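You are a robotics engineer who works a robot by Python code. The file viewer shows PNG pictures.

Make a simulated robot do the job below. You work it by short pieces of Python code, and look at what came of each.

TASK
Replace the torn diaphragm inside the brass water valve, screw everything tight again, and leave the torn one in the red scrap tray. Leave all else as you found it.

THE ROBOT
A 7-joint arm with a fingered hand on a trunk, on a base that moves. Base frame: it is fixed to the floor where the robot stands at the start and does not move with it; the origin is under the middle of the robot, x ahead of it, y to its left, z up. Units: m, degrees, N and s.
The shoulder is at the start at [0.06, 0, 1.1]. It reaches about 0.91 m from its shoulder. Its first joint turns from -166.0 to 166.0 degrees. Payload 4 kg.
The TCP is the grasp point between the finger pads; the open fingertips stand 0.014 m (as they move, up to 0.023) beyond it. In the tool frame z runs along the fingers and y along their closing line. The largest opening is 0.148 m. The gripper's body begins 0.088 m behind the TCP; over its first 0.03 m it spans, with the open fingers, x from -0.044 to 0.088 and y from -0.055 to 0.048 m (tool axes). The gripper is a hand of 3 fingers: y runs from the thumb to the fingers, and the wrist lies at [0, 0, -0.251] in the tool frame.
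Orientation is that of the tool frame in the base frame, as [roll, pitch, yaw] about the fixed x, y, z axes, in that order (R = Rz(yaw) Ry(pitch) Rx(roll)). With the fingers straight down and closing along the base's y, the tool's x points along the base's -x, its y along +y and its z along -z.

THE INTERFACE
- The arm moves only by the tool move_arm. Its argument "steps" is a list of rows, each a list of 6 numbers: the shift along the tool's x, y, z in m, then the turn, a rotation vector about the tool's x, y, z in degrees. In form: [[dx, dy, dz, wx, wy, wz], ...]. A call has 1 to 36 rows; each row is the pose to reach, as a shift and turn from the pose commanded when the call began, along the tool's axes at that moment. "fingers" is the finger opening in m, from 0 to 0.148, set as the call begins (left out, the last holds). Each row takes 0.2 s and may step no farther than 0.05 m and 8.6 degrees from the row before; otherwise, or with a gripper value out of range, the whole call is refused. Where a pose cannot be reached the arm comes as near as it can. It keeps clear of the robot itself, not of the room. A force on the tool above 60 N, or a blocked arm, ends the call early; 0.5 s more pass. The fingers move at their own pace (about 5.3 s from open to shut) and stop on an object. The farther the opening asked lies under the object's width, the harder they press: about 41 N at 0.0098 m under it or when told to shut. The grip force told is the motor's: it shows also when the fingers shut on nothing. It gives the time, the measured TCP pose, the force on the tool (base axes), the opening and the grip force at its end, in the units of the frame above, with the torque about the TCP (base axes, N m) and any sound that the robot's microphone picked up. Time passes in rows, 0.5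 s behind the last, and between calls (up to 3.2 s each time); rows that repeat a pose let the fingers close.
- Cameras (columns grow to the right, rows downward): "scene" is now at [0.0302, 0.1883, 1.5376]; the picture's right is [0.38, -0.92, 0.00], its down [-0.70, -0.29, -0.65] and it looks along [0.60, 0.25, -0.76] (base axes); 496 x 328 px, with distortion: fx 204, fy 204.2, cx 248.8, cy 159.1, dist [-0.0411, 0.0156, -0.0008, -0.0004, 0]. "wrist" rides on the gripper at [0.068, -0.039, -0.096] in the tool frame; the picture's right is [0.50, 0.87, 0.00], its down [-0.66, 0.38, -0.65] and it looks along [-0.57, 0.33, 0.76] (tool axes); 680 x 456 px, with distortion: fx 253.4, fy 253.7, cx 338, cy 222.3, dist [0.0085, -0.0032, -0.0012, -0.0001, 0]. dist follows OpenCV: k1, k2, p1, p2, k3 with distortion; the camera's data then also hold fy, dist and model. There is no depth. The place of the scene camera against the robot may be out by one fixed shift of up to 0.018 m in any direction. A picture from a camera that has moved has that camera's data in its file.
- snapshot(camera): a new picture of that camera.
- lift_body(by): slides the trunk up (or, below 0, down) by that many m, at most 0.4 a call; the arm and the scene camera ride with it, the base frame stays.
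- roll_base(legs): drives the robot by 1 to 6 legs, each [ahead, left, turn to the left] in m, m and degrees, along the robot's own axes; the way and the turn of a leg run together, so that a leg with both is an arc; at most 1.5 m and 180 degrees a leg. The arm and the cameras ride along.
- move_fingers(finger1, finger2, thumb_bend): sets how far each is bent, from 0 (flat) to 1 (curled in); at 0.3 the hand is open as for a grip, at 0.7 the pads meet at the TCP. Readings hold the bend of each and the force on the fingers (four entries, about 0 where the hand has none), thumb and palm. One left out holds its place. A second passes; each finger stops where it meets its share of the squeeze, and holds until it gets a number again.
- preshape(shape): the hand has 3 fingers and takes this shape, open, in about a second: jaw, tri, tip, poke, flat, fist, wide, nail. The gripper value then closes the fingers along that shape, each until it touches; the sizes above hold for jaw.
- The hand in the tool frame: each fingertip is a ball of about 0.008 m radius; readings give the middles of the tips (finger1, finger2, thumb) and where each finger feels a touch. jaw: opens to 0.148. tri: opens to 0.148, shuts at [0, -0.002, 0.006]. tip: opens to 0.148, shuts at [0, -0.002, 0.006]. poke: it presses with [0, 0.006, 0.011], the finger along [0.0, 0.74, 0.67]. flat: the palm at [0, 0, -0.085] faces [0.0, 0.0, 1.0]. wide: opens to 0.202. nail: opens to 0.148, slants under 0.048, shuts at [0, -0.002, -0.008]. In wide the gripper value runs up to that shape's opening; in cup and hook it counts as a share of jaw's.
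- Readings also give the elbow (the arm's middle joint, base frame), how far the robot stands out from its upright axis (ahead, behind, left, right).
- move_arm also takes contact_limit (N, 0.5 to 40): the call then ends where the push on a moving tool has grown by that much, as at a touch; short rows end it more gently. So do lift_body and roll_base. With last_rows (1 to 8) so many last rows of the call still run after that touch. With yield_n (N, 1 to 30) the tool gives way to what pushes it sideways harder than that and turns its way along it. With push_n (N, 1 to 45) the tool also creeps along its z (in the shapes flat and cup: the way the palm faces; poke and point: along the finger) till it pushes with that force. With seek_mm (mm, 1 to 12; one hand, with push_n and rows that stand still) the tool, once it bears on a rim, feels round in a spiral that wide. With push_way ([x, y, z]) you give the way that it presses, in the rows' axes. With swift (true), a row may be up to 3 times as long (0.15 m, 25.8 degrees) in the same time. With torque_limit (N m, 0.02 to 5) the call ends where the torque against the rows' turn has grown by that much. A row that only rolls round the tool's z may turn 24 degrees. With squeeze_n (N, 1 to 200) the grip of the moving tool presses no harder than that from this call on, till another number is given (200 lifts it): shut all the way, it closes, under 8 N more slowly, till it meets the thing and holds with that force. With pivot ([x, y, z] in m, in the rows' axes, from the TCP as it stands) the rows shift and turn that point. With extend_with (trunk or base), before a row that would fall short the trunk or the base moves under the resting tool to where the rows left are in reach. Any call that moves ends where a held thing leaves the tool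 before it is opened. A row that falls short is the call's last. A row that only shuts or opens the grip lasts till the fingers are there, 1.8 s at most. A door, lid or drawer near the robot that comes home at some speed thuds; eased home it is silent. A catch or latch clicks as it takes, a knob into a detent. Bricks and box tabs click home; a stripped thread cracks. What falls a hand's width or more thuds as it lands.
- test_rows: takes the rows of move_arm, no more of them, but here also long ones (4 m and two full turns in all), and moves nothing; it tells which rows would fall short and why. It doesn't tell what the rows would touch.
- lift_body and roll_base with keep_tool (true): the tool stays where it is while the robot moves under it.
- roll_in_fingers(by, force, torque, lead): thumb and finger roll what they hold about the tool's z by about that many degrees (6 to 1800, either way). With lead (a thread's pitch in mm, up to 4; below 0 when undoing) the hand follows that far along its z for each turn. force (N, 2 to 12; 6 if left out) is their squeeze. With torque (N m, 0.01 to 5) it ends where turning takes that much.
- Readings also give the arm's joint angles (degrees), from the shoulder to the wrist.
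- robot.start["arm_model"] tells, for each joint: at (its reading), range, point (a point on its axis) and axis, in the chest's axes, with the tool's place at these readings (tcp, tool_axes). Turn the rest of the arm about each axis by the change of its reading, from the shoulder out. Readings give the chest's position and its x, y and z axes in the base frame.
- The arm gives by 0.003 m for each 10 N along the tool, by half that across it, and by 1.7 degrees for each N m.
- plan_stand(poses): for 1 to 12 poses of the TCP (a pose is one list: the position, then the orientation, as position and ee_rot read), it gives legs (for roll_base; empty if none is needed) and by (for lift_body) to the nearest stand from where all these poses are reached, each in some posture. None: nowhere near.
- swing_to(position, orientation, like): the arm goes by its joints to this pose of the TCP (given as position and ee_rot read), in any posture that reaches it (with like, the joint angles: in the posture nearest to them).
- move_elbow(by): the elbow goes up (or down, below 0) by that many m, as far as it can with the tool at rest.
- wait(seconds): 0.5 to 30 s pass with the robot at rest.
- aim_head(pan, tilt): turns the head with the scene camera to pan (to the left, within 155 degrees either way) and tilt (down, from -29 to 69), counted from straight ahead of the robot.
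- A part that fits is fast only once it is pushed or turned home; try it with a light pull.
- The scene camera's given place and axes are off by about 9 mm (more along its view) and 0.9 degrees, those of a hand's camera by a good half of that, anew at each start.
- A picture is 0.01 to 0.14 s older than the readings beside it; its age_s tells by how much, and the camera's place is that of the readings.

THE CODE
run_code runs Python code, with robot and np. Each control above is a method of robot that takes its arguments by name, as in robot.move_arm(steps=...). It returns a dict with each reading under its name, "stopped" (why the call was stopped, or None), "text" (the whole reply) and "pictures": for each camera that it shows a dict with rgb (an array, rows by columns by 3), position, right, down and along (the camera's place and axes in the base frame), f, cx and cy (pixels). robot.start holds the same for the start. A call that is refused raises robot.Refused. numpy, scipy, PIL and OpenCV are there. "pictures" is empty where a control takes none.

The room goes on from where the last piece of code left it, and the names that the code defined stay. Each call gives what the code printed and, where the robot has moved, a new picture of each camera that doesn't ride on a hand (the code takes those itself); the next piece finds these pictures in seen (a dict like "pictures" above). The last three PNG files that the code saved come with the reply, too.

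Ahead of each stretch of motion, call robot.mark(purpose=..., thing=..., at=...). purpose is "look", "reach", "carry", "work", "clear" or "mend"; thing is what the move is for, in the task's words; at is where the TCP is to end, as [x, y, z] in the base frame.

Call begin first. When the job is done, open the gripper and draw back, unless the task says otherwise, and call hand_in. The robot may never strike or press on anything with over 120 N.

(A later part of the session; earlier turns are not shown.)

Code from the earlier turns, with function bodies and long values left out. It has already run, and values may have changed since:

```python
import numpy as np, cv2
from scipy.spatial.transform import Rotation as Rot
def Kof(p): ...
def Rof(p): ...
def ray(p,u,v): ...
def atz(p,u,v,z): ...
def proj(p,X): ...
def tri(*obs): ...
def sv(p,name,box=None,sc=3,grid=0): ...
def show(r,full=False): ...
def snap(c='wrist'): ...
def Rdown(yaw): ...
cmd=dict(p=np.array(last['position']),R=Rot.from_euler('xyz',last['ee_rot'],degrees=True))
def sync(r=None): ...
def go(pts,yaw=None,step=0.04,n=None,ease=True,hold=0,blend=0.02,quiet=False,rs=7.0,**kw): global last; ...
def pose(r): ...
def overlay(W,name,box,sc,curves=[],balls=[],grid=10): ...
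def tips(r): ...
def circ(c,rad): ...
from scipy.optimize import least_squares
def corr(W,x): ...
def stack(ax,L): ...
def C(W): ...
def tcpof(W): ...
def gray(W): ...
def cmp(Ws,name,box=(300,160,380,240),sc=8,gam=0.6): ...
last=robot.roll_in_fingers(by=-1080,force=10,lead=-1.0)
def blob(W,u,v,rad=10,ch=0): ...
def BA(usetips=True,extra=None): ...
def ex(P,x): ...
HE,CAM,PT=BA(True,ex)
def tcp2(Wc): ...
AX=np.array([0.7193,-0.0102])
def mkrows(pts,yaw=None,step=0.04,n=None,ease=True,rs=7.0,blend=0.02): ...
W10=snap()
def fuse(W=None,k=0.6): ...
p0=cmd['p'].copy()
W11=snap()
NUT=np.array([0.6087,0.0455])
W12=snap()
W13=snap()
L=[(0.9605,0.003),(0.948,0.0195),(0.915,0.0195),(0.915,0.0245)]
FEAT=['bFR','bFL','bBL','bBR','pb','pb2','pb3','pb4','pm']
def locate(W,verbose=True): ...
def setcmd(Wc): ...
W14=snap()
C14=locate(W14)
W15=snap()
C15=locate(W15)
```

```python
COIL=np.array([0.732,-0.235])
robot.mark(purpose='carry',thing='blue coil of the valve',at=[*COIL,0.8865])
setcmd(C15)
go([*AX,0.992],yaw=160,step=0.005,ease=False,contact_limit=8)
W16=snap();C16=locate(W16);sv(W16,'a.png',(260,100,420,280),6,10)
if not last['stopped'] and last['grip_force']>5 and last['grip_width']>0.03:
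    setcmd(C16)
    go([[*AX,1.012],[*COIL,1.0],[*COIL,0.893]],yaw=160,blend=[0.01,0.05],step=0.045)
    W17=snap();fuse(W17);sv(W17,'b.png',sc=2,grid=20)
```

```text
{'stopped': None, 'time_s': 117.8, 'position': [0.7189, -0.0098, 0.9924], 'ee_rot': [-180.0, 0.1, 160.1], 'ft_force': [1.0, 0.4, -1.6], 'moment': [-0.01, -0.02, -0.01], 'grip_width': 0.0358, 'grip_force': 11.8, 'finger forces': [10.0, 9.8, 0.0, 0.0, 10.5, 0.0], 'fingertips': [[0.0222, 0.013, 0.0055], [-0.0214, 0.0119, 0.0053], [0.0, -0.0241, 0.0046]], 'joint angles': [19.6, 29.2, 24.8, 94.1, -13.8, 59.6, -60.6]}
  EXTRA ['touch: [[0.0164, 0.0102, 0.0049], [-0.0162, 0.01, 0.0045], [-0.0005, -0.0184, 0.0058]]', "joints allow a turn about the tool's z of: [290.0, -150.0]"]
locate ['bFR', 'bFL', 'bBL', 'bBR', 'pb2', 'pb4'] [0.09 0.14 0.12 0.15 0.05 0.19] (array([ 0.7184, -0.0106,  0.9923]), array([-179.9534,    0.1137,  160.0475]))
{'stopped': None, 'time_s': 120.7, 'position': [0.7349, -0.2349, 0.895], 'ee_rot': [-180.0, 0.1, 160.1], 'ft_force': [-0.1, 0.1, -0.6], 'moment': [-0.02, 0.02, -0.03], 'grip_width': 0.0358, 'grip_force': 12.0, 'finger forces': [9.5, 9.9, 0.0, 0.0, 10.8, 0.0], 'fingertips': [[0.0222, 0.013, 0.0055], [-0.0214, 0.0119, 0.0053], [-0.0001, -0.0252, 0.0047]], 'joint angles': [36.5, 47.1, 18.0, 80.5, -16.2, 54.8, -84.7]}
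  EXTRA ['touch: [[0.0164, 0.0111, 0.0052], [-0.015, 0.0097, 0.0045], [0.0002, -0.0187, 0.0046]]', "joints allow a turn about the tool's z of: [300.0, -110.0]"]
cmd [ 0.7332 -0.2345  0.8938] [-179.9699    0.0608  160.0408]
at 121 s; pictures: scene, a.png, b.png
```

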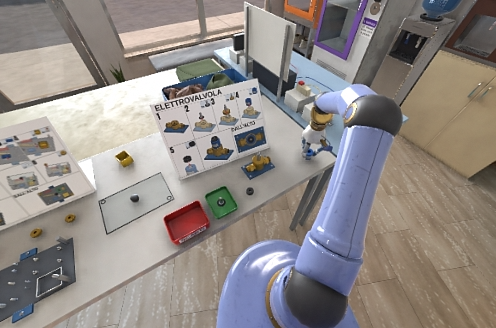

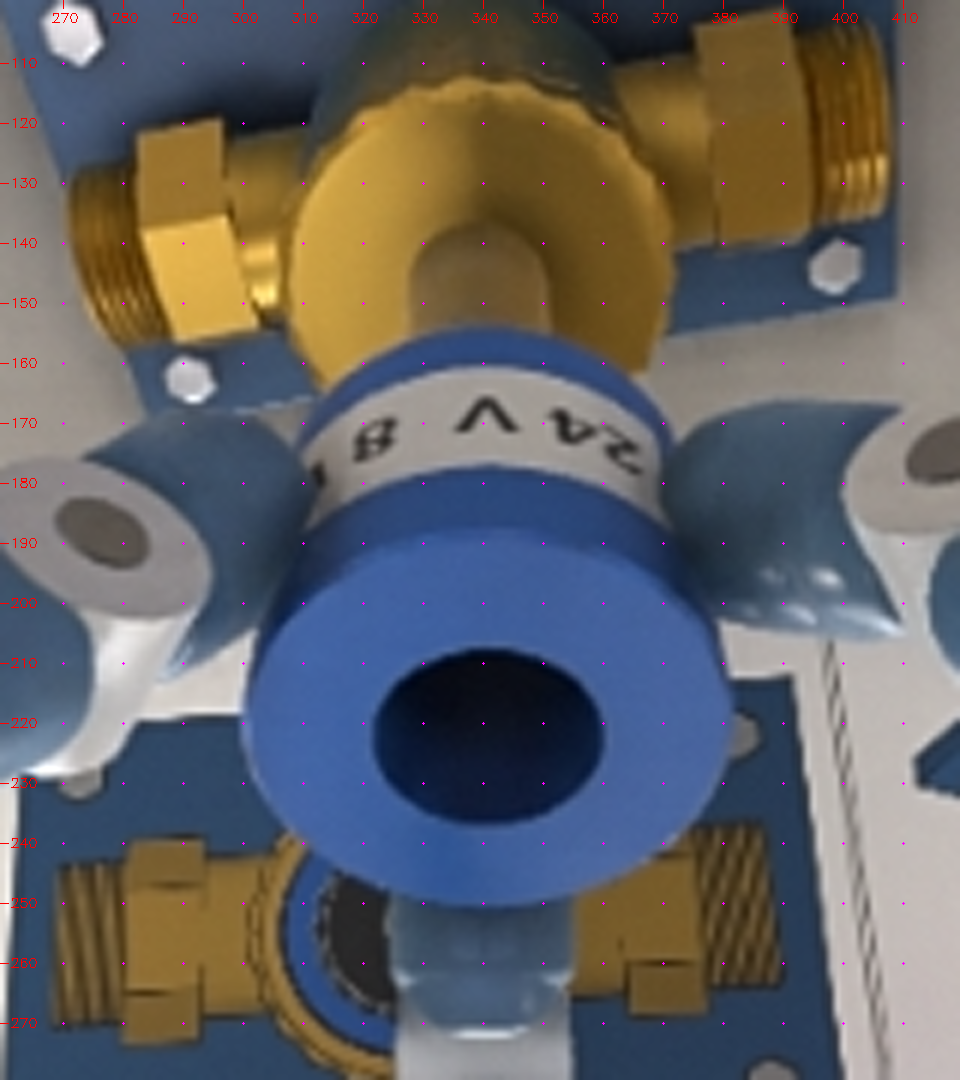

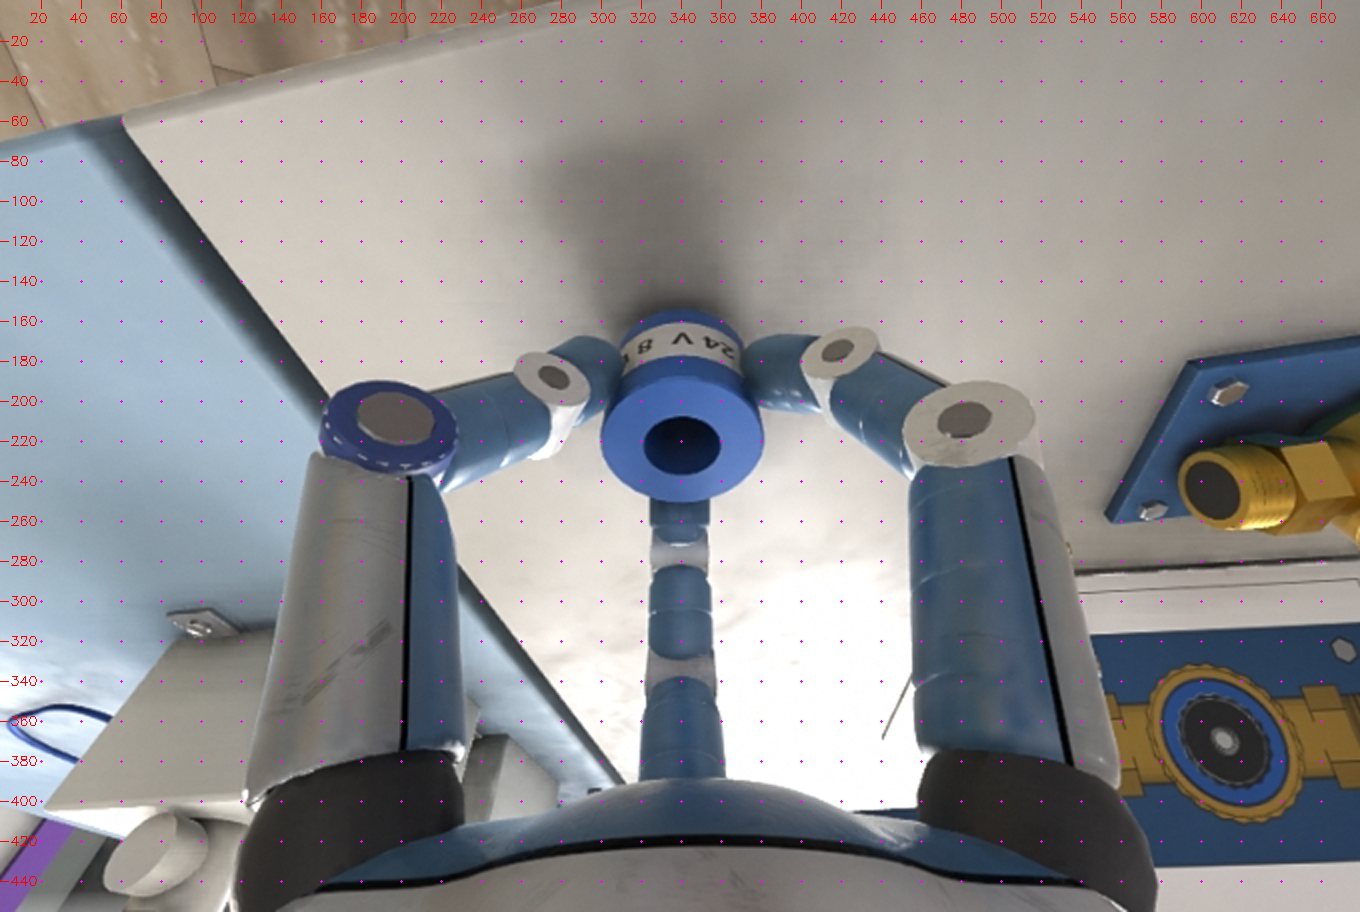

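```python
p0=cmd['p'].copy();R0=cmd['R']
go([p0[0],p0[1],0.882],step=0.0013,ease=False,contact_limit=3)
r18=last;W18=snap();print(tcpof(W18));C18=locate(W18)
if last['stopped']:
    cmd['p']=np.array([p0[0],p0[1],(last['position'][2]+tcpof(W18)[0][2])/2-0.0003]);cmd['R']=R0
    COILP=cmd['p'].copy()
    robot.mark(purpose='clear',thing='blue coil of the valve',at=[p0[0],p0[1],0.93])
    go(cmd['p'],n=1,hold=1,fingers=0.052)
    W19=snap();cmp((W18,W19),'b.png',(290,140,390,260),6)
L=[(0.915,0.0235),(0.911,0.0245),(0.902,0.0245),(0.898,0.0235)]
C10=locate(W10)
overlay(C10,'a.png',(0,190,200,340),6,stack(AX,L))
sv(W10,'c.png',(0,190,200,340),6,10)
print('hex top inner front R',tri((C16,297.3,135),(CAM['W9'],368.5,110.5)),tri((C16,297.3,135),(CAM['W3'],302.5,153.3),(C10,45,252)))
print('hex top outer front R',tri((C16,283.2,137.5),(CAM['W9'],373.7,92.3),(C10,12,240)))
```

```text
{'stopped': "stopped in row 9: the force on the tool changed by as much as was asked; the commanded pose now lies on the row's line, as far along as the tool got", 'time_s': 122.9, 'position': [0.7331, -0.2348, 0.8855], 'ee_rot': [-180.0, 0.1, 160.1], 'ft_force': [-0.5, 0.8, 0.6], 'moment': [-0.05, 0.0, -0.06], 'grip_width': 0.0357, 'grip_force': 12.0, 'finger forces': [10.0, 9.7, 0.0, 0.0, 11.2, 0.1], 'fingertips': [[0.0222, 0.013, 0.0055], [-0.0214, 0.0119, 0.0053], [-0.0001, -0.0252, 0.0047]], 'joint angles': [36.5, 47.7, 17.8, 80.9, -16.4, 53.8, -84.6]}
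  EXTRA ['touch: [[0.0169, 0.0101, 0.0046], [-0.0165, 0.0102, 0.0045], [0.0, -0.0195, 0.0057]]', "joints allow a turn about the tool's z of: [300.0, -110.0]", "stopped in row 9: the force on the tool changed by as much as was asked; the commanded pose now lies on the row's line, as far along as the tool got"]
(array([ 0.7326, -0.2341,  0.8858]), array([-179.9039,    0.0756,  160.0479]))
locate ['pm'] [0.07] (array([ 0.732 , -0.2335,  0.8862]), array([-179.915 ,    0.0729,  160.0709]))
{'stopped': None, 'time_s': 124.2, 'position': [0.7331, -0.2349, 0.8854], 'ee_rot': [-180.0, 0.1, 160.1], 'ft_force': [-0.4, -0.3, -0.1], 'moment': [0.03, -0.02, -0.02], 'grip_width': 0.0522, 'grip_force': 0.0, 'finger forces': [0.1, 0.1, 0.1, 0.1, 0.1, 0.0], 'fingertips': [[0.0291, 0.0174, 0.0057], [-0.0291, 0.0163, 0.0061], [0.0001, -0.0342, 0.0058]], 'joint angles': [36.6, 47.7, 17.8, 80.9, -16.4, 53.8, -84.7]}
  EXTRA ['mean force: [-0.14, -0.07, 0.01]', "joints allow a turn about the tool's z of: [300.0, -110.0]"]
hex top inner front R (array([ 0.7222, -0.0432,  0.8958]), [array([-0.7, -0.4]), array([-0.8,  0.5])]) (array([ 0.7214, -0.041 ,  0.8987]), [array([1.8, 0.5]), array([ 1.5, -0.5]), array([-7.4, -2.5])])
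hex top outer front R (array([ 0.7272, -0.0527,  0.8958]), [array([1., 1.]), array([-0.8,  1.4]), array([-3.9, -3. ])])
at 124 s; pictures: scene, b.png, a.png, c.png
```

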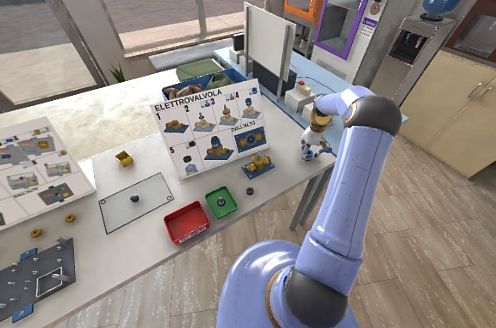

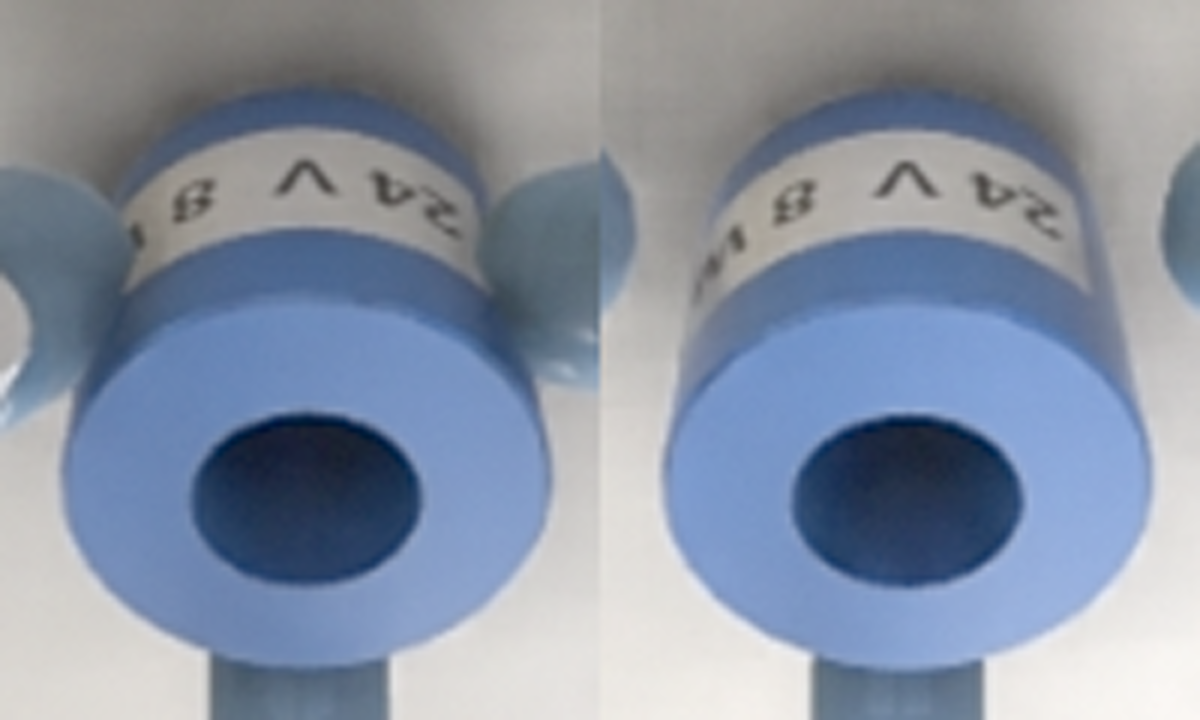

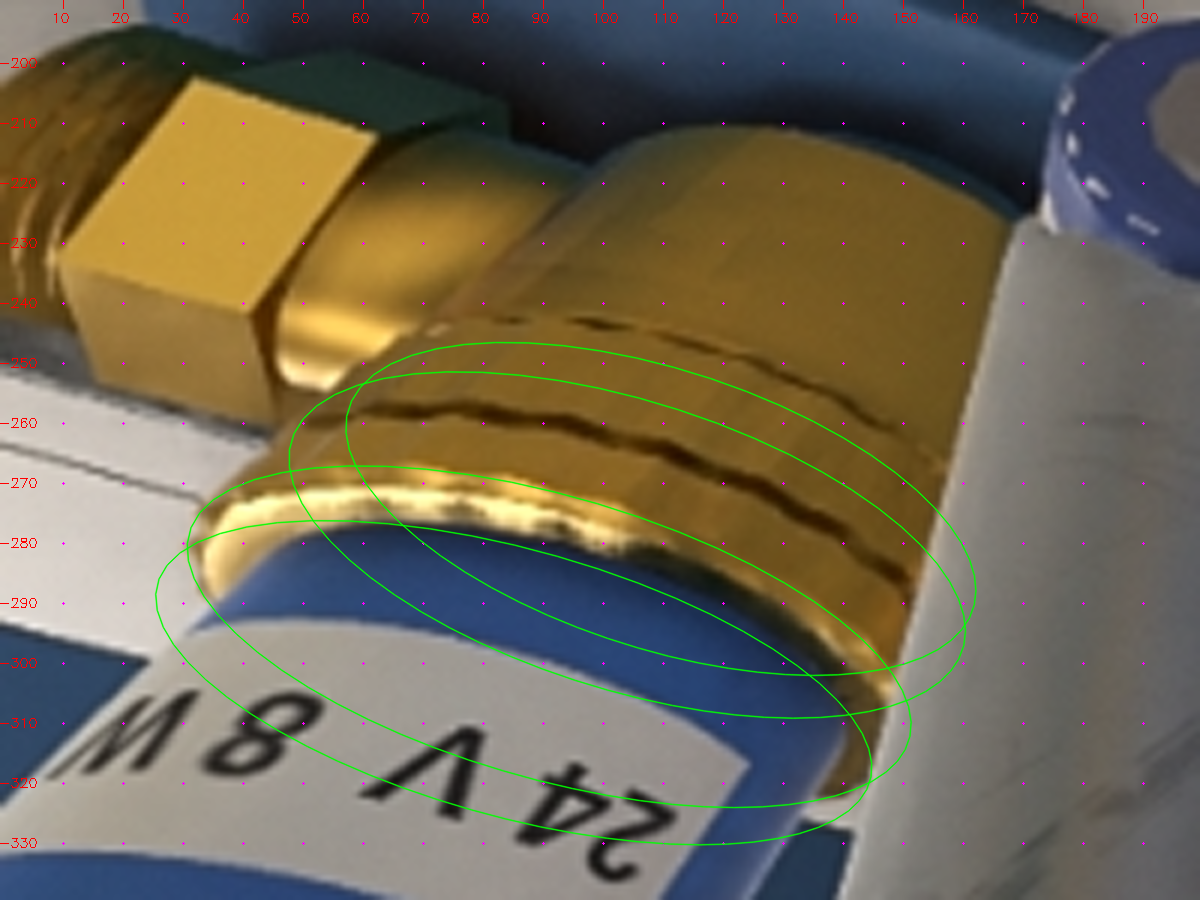

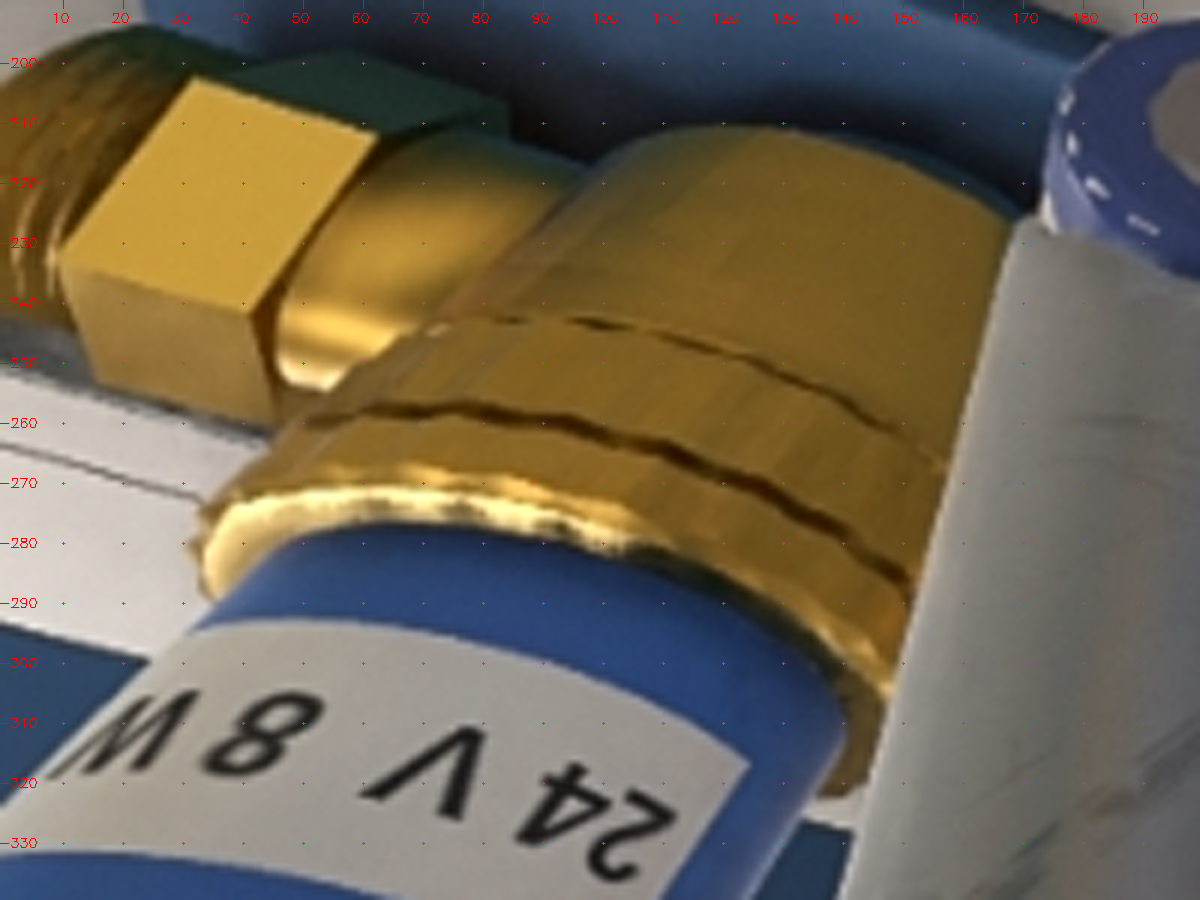

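```python
print(tri((C16,297.3,135),(C10,41,241.7)),tri((C16,283.2,137.5),(C10,9.7,233)))
COILP=np.array([0.7327,-0.2343,0.8857]);cmd['p']=COILP.copy()
robot.mark(purpose='reach',thing='brass bonnet of the valve',at=[*AX,0.912])
go([[*COILP[:2],0.995],[*AX,1.005],[*AX,0.94]],yaw=140,blend=[0.05,0.025],fingers=0.064,step=0.045)
W20=snap();C20=locate(W20);setcmd(C20)
go([*AX,0.912],yaw=140,step=0.014,fingers=0.057)
W21=snap();C21=locate(W21)
L=[(0.9605,0.003),(0.913,0.0235),(0.896,0.0243)]
overlay(C21,'a.png',(250,120,430,320),6,stack(AX,L))
```

```text
(array([ 0.7234, -0.0428,  0.8937]), [array([0., 0.]), array([-0.1, -0.1])]) (array([ 0.7274, -0.0537,  0.8937]), [array([0.1, 0. ]), array([-0.2, -0.1])])
{'stopped': None, 'time_s': 127.1, 'position': [0.7188, -0.0104, 0.9391], 'ee_rot': [-179.9, -0.1, 140.0], 'ft_force': [0.3, 0.0, 0.1], 'moment': [0.02, 0.04, -0.04], 'grip_width': 0.064, 'grip_force': 0.1, 'finger forces': [0.1, 0.1, 0.0, 0.1, 0.0, 0.0], 'fingertips': [[0.0338, 0.0204, 0.0059], [-0.0347, 0.0203, 0.0057], [0.0004, -0.0394, 0.0063]], 'joint angles': [14.3, 33.0, 17.5, 96.9, -11.9, 52.2, -42.2]}
  EXTRA ["joints allow a turn about the tool's z of: [270.0, -170.0]"]
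locate ['bFL', 'bBL', 'pb', 'pb2', 'pb3', 'pm'] [0.04 0.06 0.05 0.18 0.05 0.13] (array([ 0.7195, -0.0107,  0.9398]), array([-179.8013,   -0.2778,  139.9969]))
{'stopped': None, 'time_s': 128.2, 'position': [0.7196, -0.0095, 0.9125], 'ee_rot': [179.9, 0.2, 140.0], 'ft_force': [0.5, -1.7, 2.3], 'moment': [0.04, 0.04, 0.02], 'grip_width': 0.0559, 'grip_force': 0.0, 'finger forces': [2.8, 0.1, 0.0, 0.0, 0.0, 0.0], 'fingertips': [[0.0284, 0.0161, 0.0049], [-0.0311, 0.0179, 0.0063], [0.0012, -0.0369, 0.0055]], 'joint angles': [13.6, 35.3, 16.7, 98.5, -12.9, 47.9, -41.2]}
  EXTRA ['touch: [[0.0279, 0.0145, 0.0128], -, -]', "joints allow a turn about the tool's z of: [270.0, -170.0]"]
locate ['bFL', 'pb', 'pb3', 'pm'] [0.07 0.15 0.17 0.21] (array([ 0.7192, -0.0099,  0.9129]), array([179.8596,   0.1037, 139.9643]))
at 128 s; pictures: scene, a.png
```

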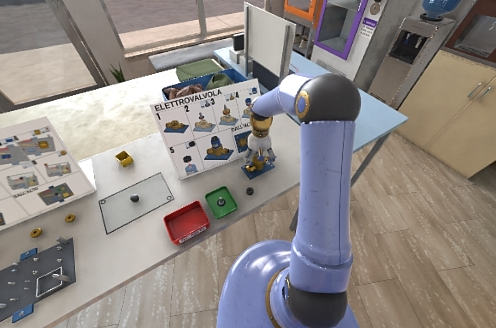

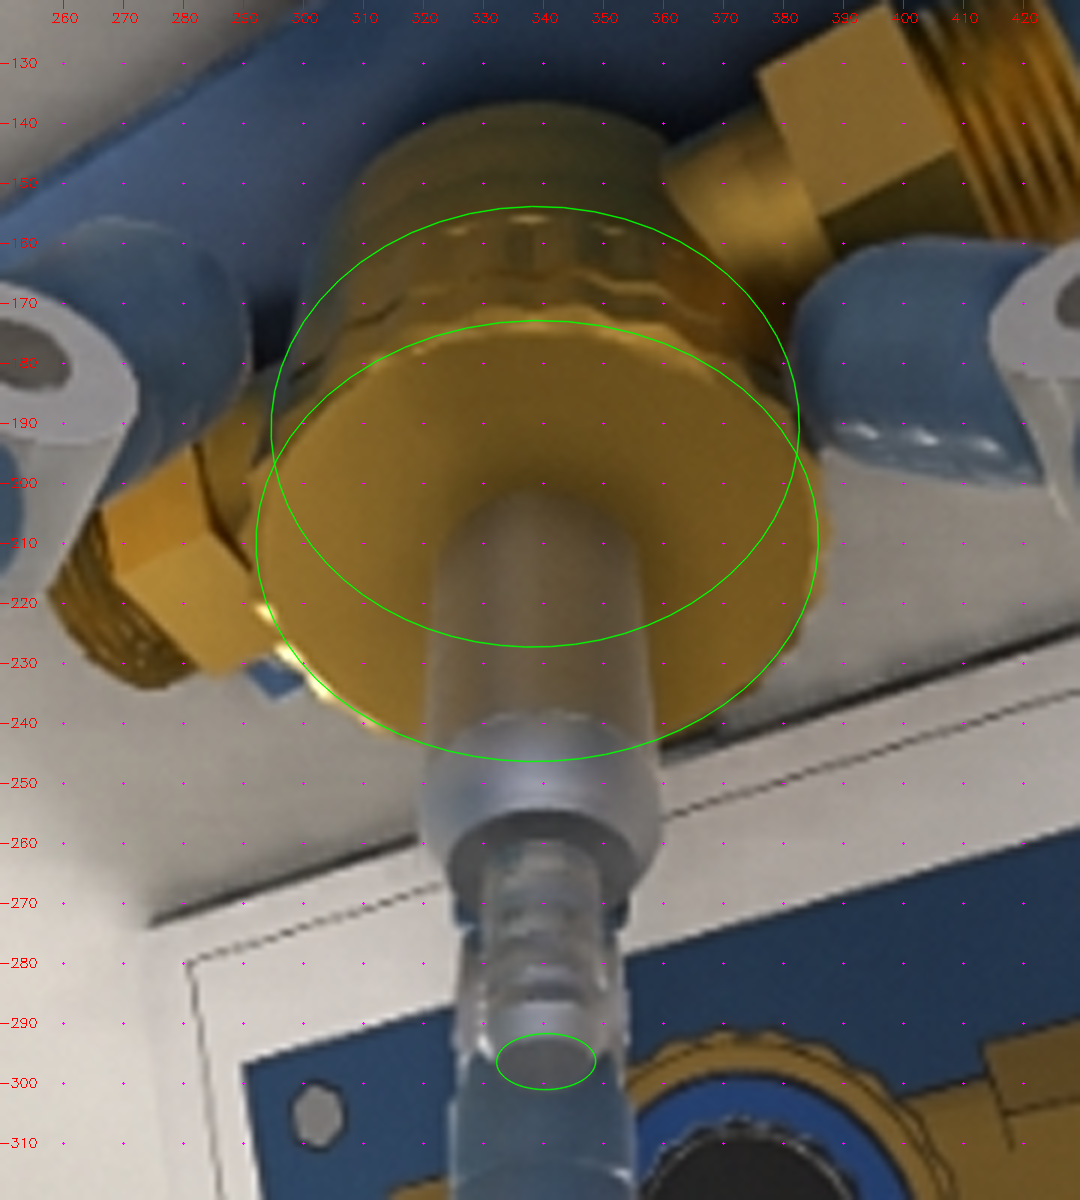

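```python
setcmd(C21);cmd['p'][2]-=0.0007
robot.mark(purpose='work',thing='brass bonnet of the valve',at=[*AX,0.92])
go([*AX,0.9155],yaw=140,n=1)
go([*AX,0.9155],n=1,hold=1,fingers=0.0,squeeze_n=20)
r22=last;W22=snap();C22=locate(W22)
overlay(C22,'a.png',(250,120,430,320),6,stack(AX,L))
def turn(deg,dz=0,rs=20,**kw):
    global last
    n=int(np.ceil(abs(deg)/rs));t=np.arange(1,n+1)/n
    last=robot.move_arm(steps=[[0,0,dz*a,0,0,deg*a] for a in t],**kw)
    cmd['p']=cmd['p']+cmd['R'].apply([0,0,dz]);cmd['R']=cmd['R']*Rot.from_rotvec([0,0,deg],degrees=True)
    if last['stopped'] or 'push_n' in kw or 'yield_n' in kw:sync()
    show(last);return last
```

```text
{'stopped': None, 'time_s': 129.0, 'position': [0.7195, -0.0091, 0.9156], 'ee_rot': [179.9, 0.2, 140.1], 'ft_force': [0.6, -0.3, 1.1], 'moment': [0.01, -0.03, -0.01], 'grip_width': 0.0575, 'grip_force': 0.2, 'finger forces': [0.0, 0.1, 0.1, 0.0, 0.0, 0.1], 'fingertips': [[0.0327, 0.019, 0.0058], [-0.0326, 0.0197, 0.0056], [0.0012, -0.0369, 0.0055]], 'joint angles': [13.7, 34.9, 16.7, 98.5, -12.9, 48.3, -41.3]}
  EXTRA ["joints allow a turn about the tool's z of: [270.0, -170.0]"]
{'stopped': None, 'time_s': 130.4, 'position': [0.7192, -0.0086, 0.916], 'ee_rot': [180.0, 0.2, 140.0], 'ft_force': [-1.7, 1.2, 0.0], 'moment': [-0.03, 0.05, -0.1], 'grip_width': 0.0446, 'grip_force': 19.9, 'finger forces': [17.0, 16.8, 0.0, 0.0, 19.9, 0.1], 'fingertips': [[0.024, 0.0154, 0.0055], [-0.0256, 0.0163, 0.0049], [0.0004, -0.0308, 0.0056]], 'joint angles': [13.6, 34.9, 16.7, 98.5, -12.9, 48.3, -41.1]}
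  EXTRA ['mean force: [-0.37, 0.04, -0.04]', 'touch: [[0.021, 0.0115, 0.0047], [-0.0219, 0.0121, 0.0052], [-0.0012, -0.026, 0.0058]]', "joints allow a turn about the tool's z of: [270.0, -170.0]"]
locate ['bFL', 'pb', 'pb3', 'pm'] [0.07 0.1  0.21 0.14] (array([ 0.7186, -0.0093,  0.9155]), array([-179.9192,    0.0521,  139.9055]))
at 130 s; pictures: scene, a.png
```

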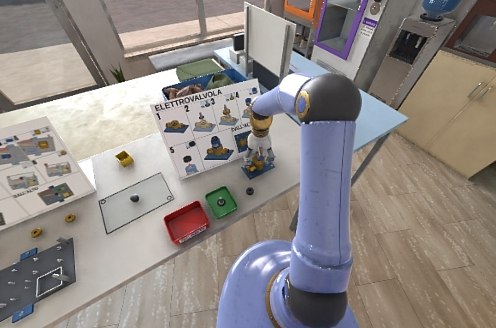

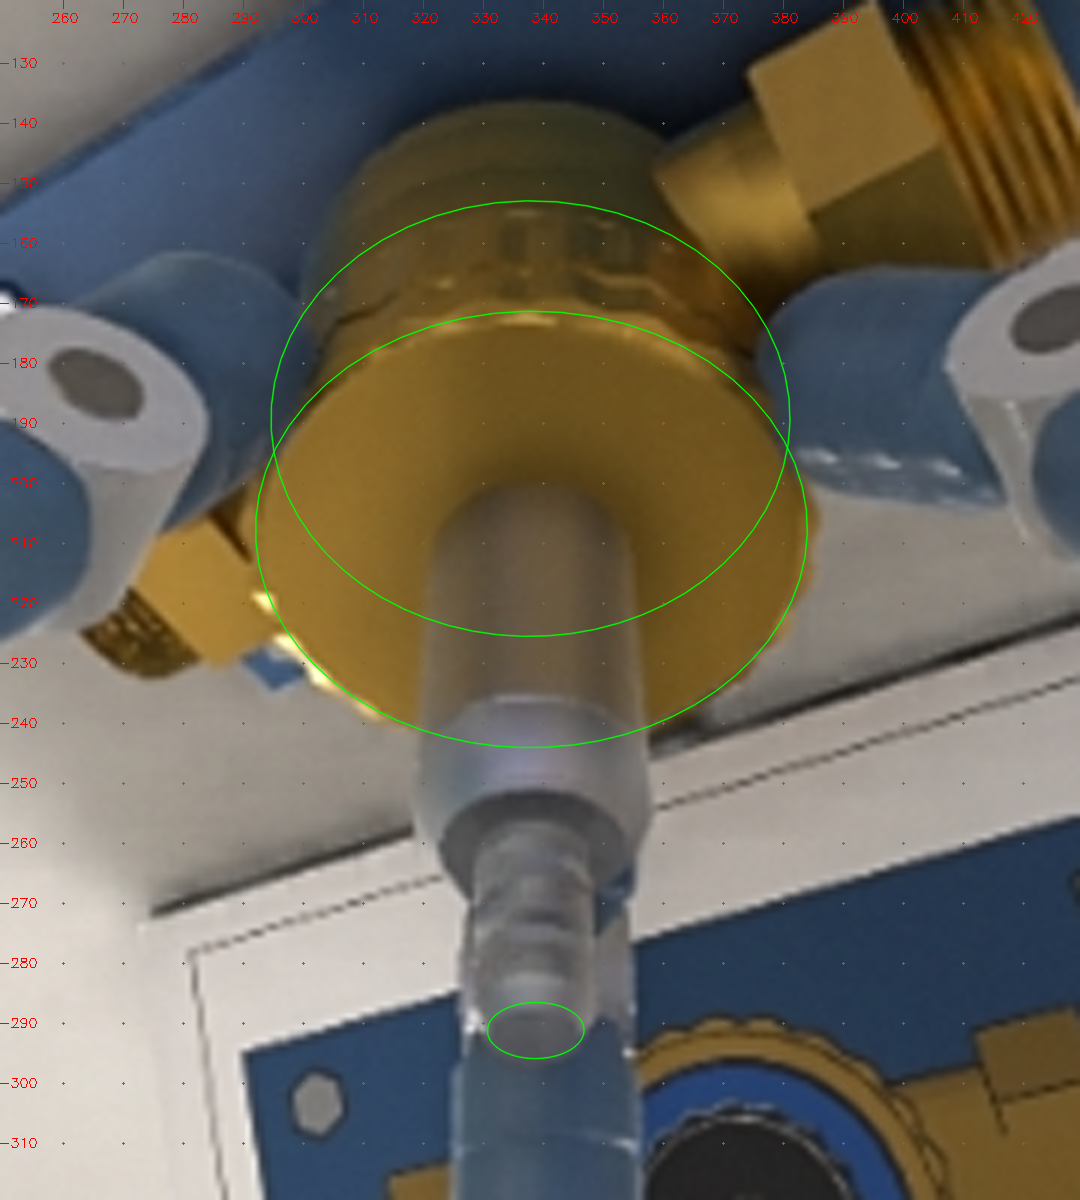

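```python
setcmd(C22)
piv=cmd['R'].inv().apply([*(AX-cmd['p'][:2]),0]);print(piv)
Ws=[W22]
for d in (-4,-6,-14):
    turn(d,rs=3);Ws.append(snap())
cmp(Ws,'a.png',(285,145,395,255),3,0.8)
sv(np.vstack([W.get('rgb')[148:188,290:390] for W in Ws]),'b.png',sc=8)
```

```text
[-0.0011 -0.0002  0.    ]
{'stopped': None, 'time_s': 131.7, 'position': [0.7196, -0.0088, 0.9163], 'ee_rot': [-179.9, 0.1, 144.1], 'ft_force': [0.4, -1.3, -2.4], 'moment': [0.01, 0.0, 0.02], 'grip_width': 0.0445, 'grip_force': 19.7, 'finger forces': [17.9, 16.5, 0.2, 0.0, 19.9, 0.1], 'fingertips': [[0.0243, 0.0141, 0.0062], [-0.0257, 0.0134, 0.0045], [0.0004, -0.0308, 0.0056]], 'joint angles': [14.2, 35.1, 17.6, 98.3, -13.6, 48.6, -44.5]}
  EXTRA ['touch: [[0.0206, 0.0121, 0.0066], [-0.022, 0.0119, 0.0056], [0.0012, -0.0254, 0.0062]]', "joints allow a turn about the tool's z of: [270.0, -160.0]"]
{'stopped': None, 'time_s': 132.4, 'position': [0.7193, -0.0085, 0.9163], 'ee_rot': [-179.8, -0.2, 149.7], 'ft_force': [-1.7, 0.1, -2.6], 'moment': [0.03, 0.03, -0.14], 'grip_width': 0.0443, 'grip_force': 20.4, 'finger forces': [16.9, 15.9, 0.0, 0.0, 17.5, 0.0], 'fingertips': [[0.0245, 0.0143, 0.0049], [-0.0266, 0.0122, 0.0056], [0.0004, -0.0308, 0.0056]], 'joint angles': [15.2, 35.3, 18.9, 98.1, -14.6, 49.1, -49.5]}
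  EXTRA ['touch: [[0.021, 0.012, 0.0048], [-0.023, 0.0097, 0.005], [0.0008, -0.025, 0.0055]]', "joints allow a turn about the tool's z of: [280.0, -160.0]"]
{'stopped': None, 'time_s': 133.8, 'position': [0.7195, -0.0088, 0.9166], 'ee_rot': [-179.8, 0.0, 163.5], 'ft_force': [-1.0, 0.3, -0.5], 'moment': [0.01, 0.03, -0.36], 'grip_width': 0.0443, 'grip_force': 20.0, 'finger forces': [19.3, 16.5, 0.1, 0.0, 18.3, 0.0], 'fingertips': [[0.0246, 0.0152, 0.0056], [-0.0258, 0.0135, 0.0054], [-0.0003, -0.03, 0.0053]], 'joint angles': [17.5, 35.8, 22.1, 98.2, -17.1, 49.4, -61.5]}
  EXTRA ['touch: [[0.0206, 0.012, 0.006], [-0.021, 0.0095, 0.0049], [-0.0002, -0.0246, 0.0047]]', "joints allow a turn about the tool's z of: [290.0, -140.0]"]
at 134 s; pictures: scene, a.png, b.png
```

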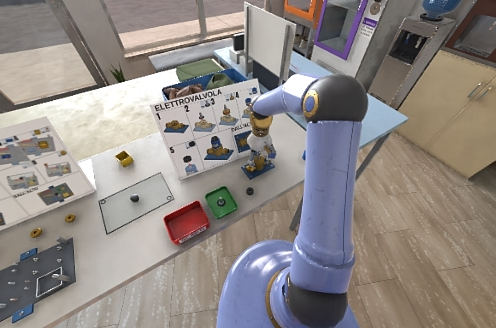

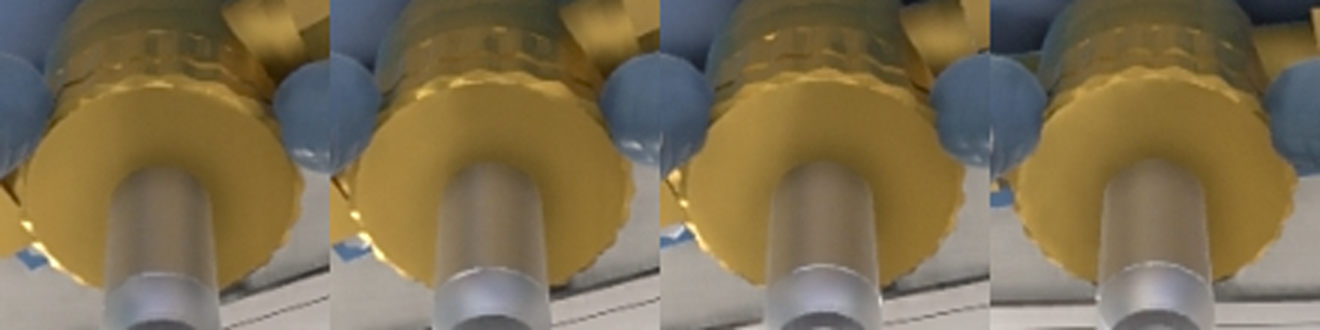

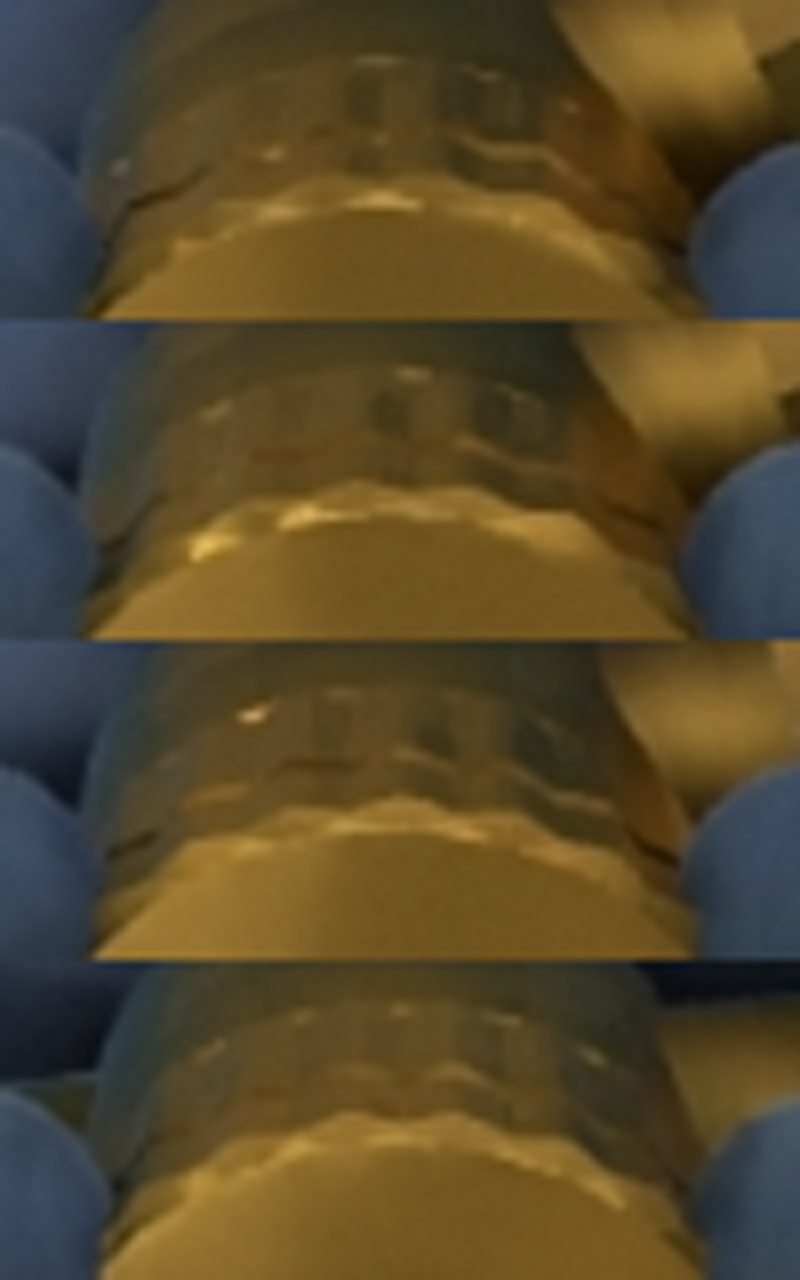

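```python
Ws=[Ws[-1]]
for d in (-8,-10,-20):
    turn(d,rs=4,torque_limit=1.2);Ws.append(snap())
    if last['stopped']:break
cmp(Ws,'a.png',(285,145,395,255),3,0.8)
sv(np.vstack([W.get('rgb')[148:188,290:390] for W in Ws]),'b.png',sc=8)
sv(Ws[-1],'c.png',sc=2,grid=20)
```

```text
{'stopped': None, 'time_s': 134.7, 'position': [0.7205, -0.0107, 0.9166], 'ee_rot': [-179.7, 0.0, 171.6], 'ft_force': [0.0, 0.4, -3.0], 'moment': [0.03, 0.02, -0.17], 'grip_width': 0.0448, 'grip_force': 19.9, 'finger forces': [20.4, 14.6, 0.0, 0.0, 18.6, 0.0], 'fingertips': [[0.0268, 0.0117, 0.0058], [-0.0235, 0.0164, 0.0051], [-0.0003, -0.03, 0.0053]], 'joint angles': [18.8, 36.2, 23.9, 97.9, -18.5, 49.9, -68.5]}
  EXTRA ['touch: [[0.0236, 0.0097, 0.0056], [-0.0189, 0.0132, 0.004], [0.0, -0.0252, 0.0051]]', "joints allow a turn about the tool's z of: [300.0, -130.0]"]
{'stopped': None, 'time_s': 135.7, 'position': [0.72, -0.0103, 0.9164], 'ee_rot': [-179.9, -0.1, -178.0], 'ft_force': [2.6, -0.4, 0.6], 'moment': [-0.01, 0.03, -0.05], 'grip_width': 0.0448, 'grip_force': 20.4, 'finger forces': [18.9, 16.3, 0.0, 0.1, 19.8, 0.0], 'fingertips': [[0.0274, 0.0134, 0.0061], [-0.023, 0.0157, 0.0046], [0.0003, -0.0303, 0.0049]], 'joint angles': [20.7, 36.7, 26.5, 98.1, -20.3, 50.1, -77.7]}
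  EXTRA ['touch: [[0.022, 0.0115, 0.006], [-0.0191, 0.0123, 0.0054], [0.0001, -0.0245, 0.0056]]', "joints allow a turn about the tool's z of: [310.0, -120.0]"]
{'stopped': None, 'time_s': 137.0, 'position': [0.7209, -0.011, 0.9168], 'ee_rot': [179.7, -0.1, -158.3], 'ft_force': [0.2, -0.6, 0.1], 'moment': [-0.03, -0.02, -0.03], 'grip_width': 0.0444, 'grip_force': 20.2, 'finger forces': [19.1, 16.9, 0.1, 0.0, 19.1, 0.0], 'fingertips': [[0.0262, 0.0146, 0.0063], [-0.0239, 0.0148, 0.0053], [0.0001, -0.0289, 0.0058]], 'joint angles': [24.0, 37.8, 31.1, 97.9, -23.7, 51.1, -94.8]}
  EXTRA ['touch: [[0.0218, 0.0114, 0.0062], [-0.0205, 0.0113, 0.005], [-0.0003, -0.0246, 0.0044]]', "joints allow a turn about the tool's z of: [330.0, -100.0]"]
at 137 s; pictures: scene, a.png, b.png, c.png
```

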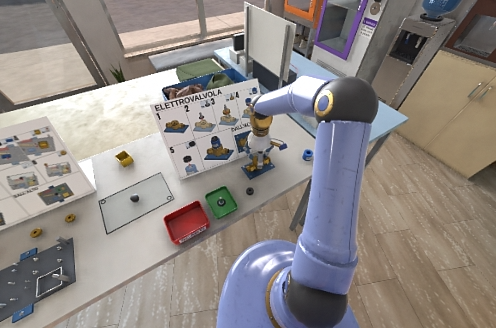

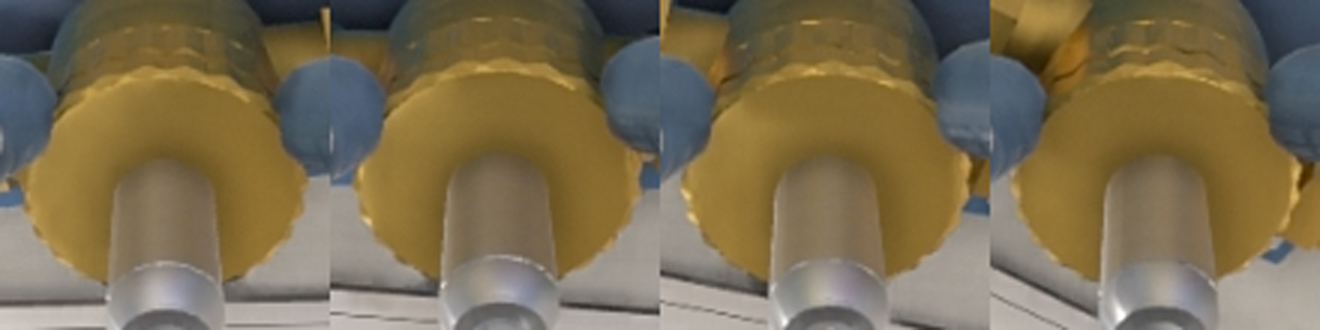

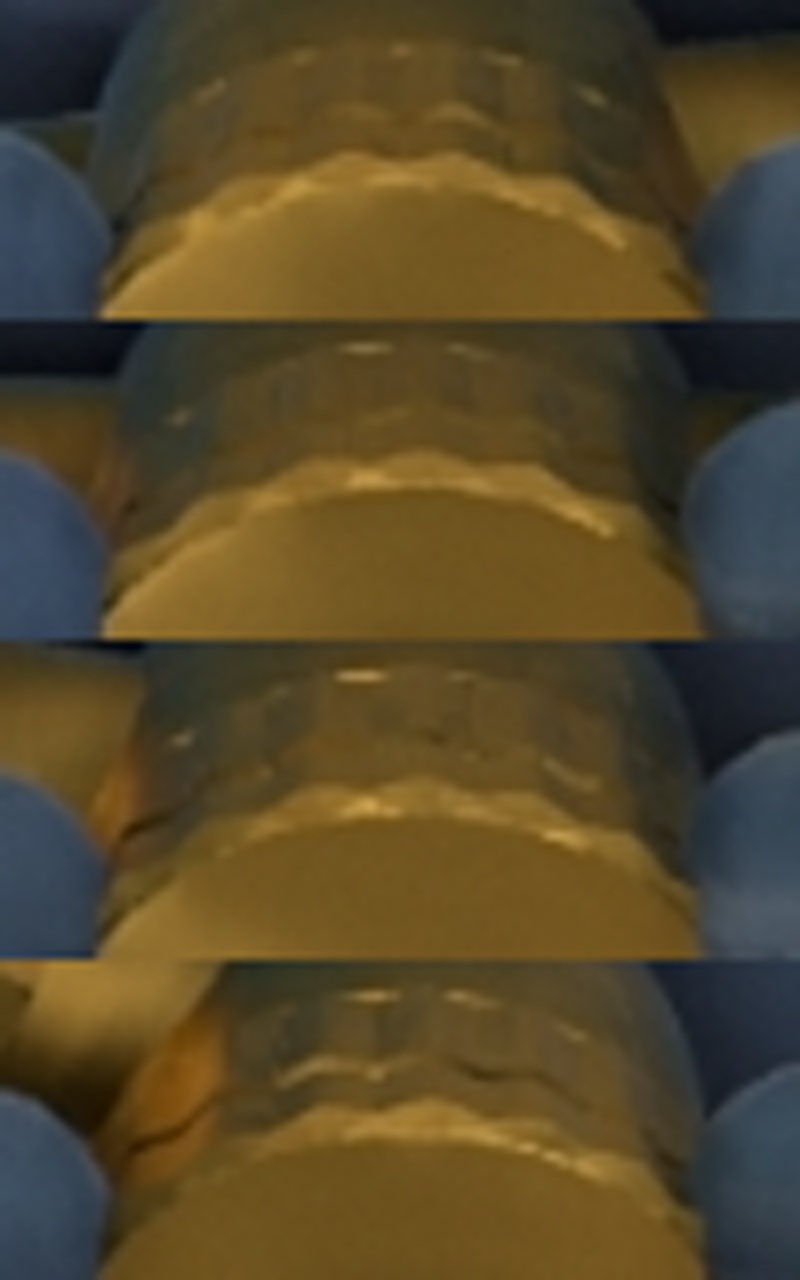

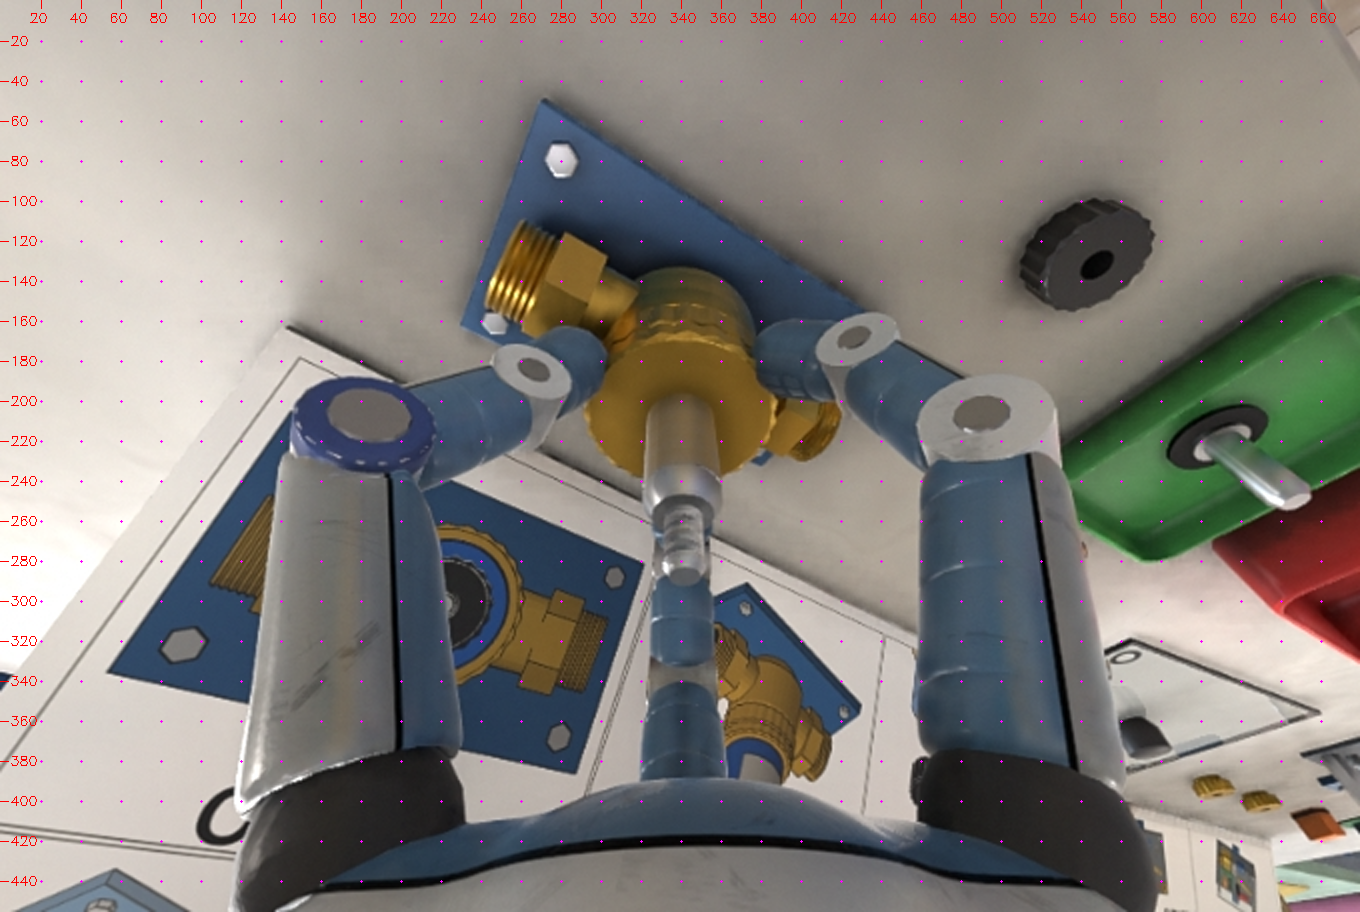

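```python
W23=Ws[-1];C23=locate(W23);setcmd(C23)
def spin(deg,to=None,rs=20,pre=0,level=True,**kw):
    """turn about the tool's z by deg, drifting to the place 'to' on the way"""
    global last
    n=int(np.ceil(1.15*abs(deg)/rs));t=np.arange(1,n+1)/n;t=0.7*t+0.3*(3*t*t-2*t**3);t=np.r_[np.zeros(pre),t]
    d=np.zeros(3) if to is None else cmd['R'].inv().apply(np.array(to)-cmd['p'])
    last=robot.move_arm(steps=[[*(d*a),0,0,deg*a] for a in t],**kw)
    cmd['p']=cmd['p']+cmd['R'].apply(d);cmd['R']=cmd['R']*Rot.from_rotvec([0,0,deg],degrees=True)
    if last['stopped'] or 'push_n' in kw or 'yield_n' in kw:sync()
    show(last);return last
z=cmd['p'][2]
spin(-70,[*AX,z+0.0002],torque_limit=0.6)
W24=snap();C24=locate(W24)
spin(200,[*AX,0.9165],pre=2,fingers=0.057,rs=23)
W25=snap();C25=locate(W25)
L=[(0.9605,0.003),(0.913,0.0235),(0.896,0.0243)]
overlay(C24,'a.png',(250,120,430,320),5,stack(AX,L));overlay(C25,'b.png',(250,120,430,320),5,stack(AX,L))
```

```text
locate ['bFR', 'pb', 'pb2'] [0.03 0.01 0.06] (array([ 0.7196, -0.0098,  0.9166]), array([ 179.8252,   -0.1051, -158.2599]))
{'stopped': None, 'time_s': 138.3, 'position': [0.7192, -0.0098, 0.9163], 'ee_rot': [179.8, -0.2, -88.1], 'ft_force': [-2.2, 1.2, -0.2], 'moment': [0.03, 0.02, -0.03], 'grip_width': 0.0441, 'grip_force': 19.9, 'finger forces': [18.7, 18.4, 0.0, 0.0, 18.4, 0.0], 'fingertips': [[0.0254, 0.0152, 0.0062], [-0.0244, 0.0134, 0.0049], [0.0001, -0.0289, 0.0058]], 'joint angles': [34.7, 43.5, 47.5, 98.1, -37.9, 56.0, -154.7]}
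  EXTRA ['touch: [[0.0212, 0.0133, 0.0059], [-0.0218, 0.0124, 0.0047], [0.0005, -0.0242, 0.0049]]', "joints allow a turn about the tool's z of: [360.0, -30.0]"]
locate ['bFR', 'bBR', 'pm'] [0.27 0.25 0.17] (array([ 0.7199, -0.0101,  0.9172]), array([179.7675,  -0.2101, -87.952 ]))
{'stopped': None, 'time_s': 142.0, 'position': [0.7193, -0.01, 0.9166], 'ee_rot': [180.0, -0.3, 71.9], 'ft_force': [-0.4, -0.2, -0.6], 'moment': [0.04, 0.03, 0.0], 'grip_width': 0.0566, 'grip_force': 0.1, 'finger forces': [0.0, 0.0, 0.0, 0.0, 0.0, 0.1], 'fingertips': [[0.0315, 0.0185, 0.006], [-0.0312, 0.0184, 0.0053], [0.0001, -0.036, 0.0061]], 'joint angles': [1.8, 33.8, 0.5, 98.3, -0.1, 47.9, 16.9]}
  EXTRA ["joints allow a turn about the tool's z of: [200.0, -230.0]"]
locate ['bFL', 'bBL', 'pb'] [0.07 0.02 0.02] (array([ 0.7193, -0.0096,  0.9171]), array([-179.9517,   -0.2667,   71.6994]))
at 142 s; pictures: scene, a.png, b.png
```

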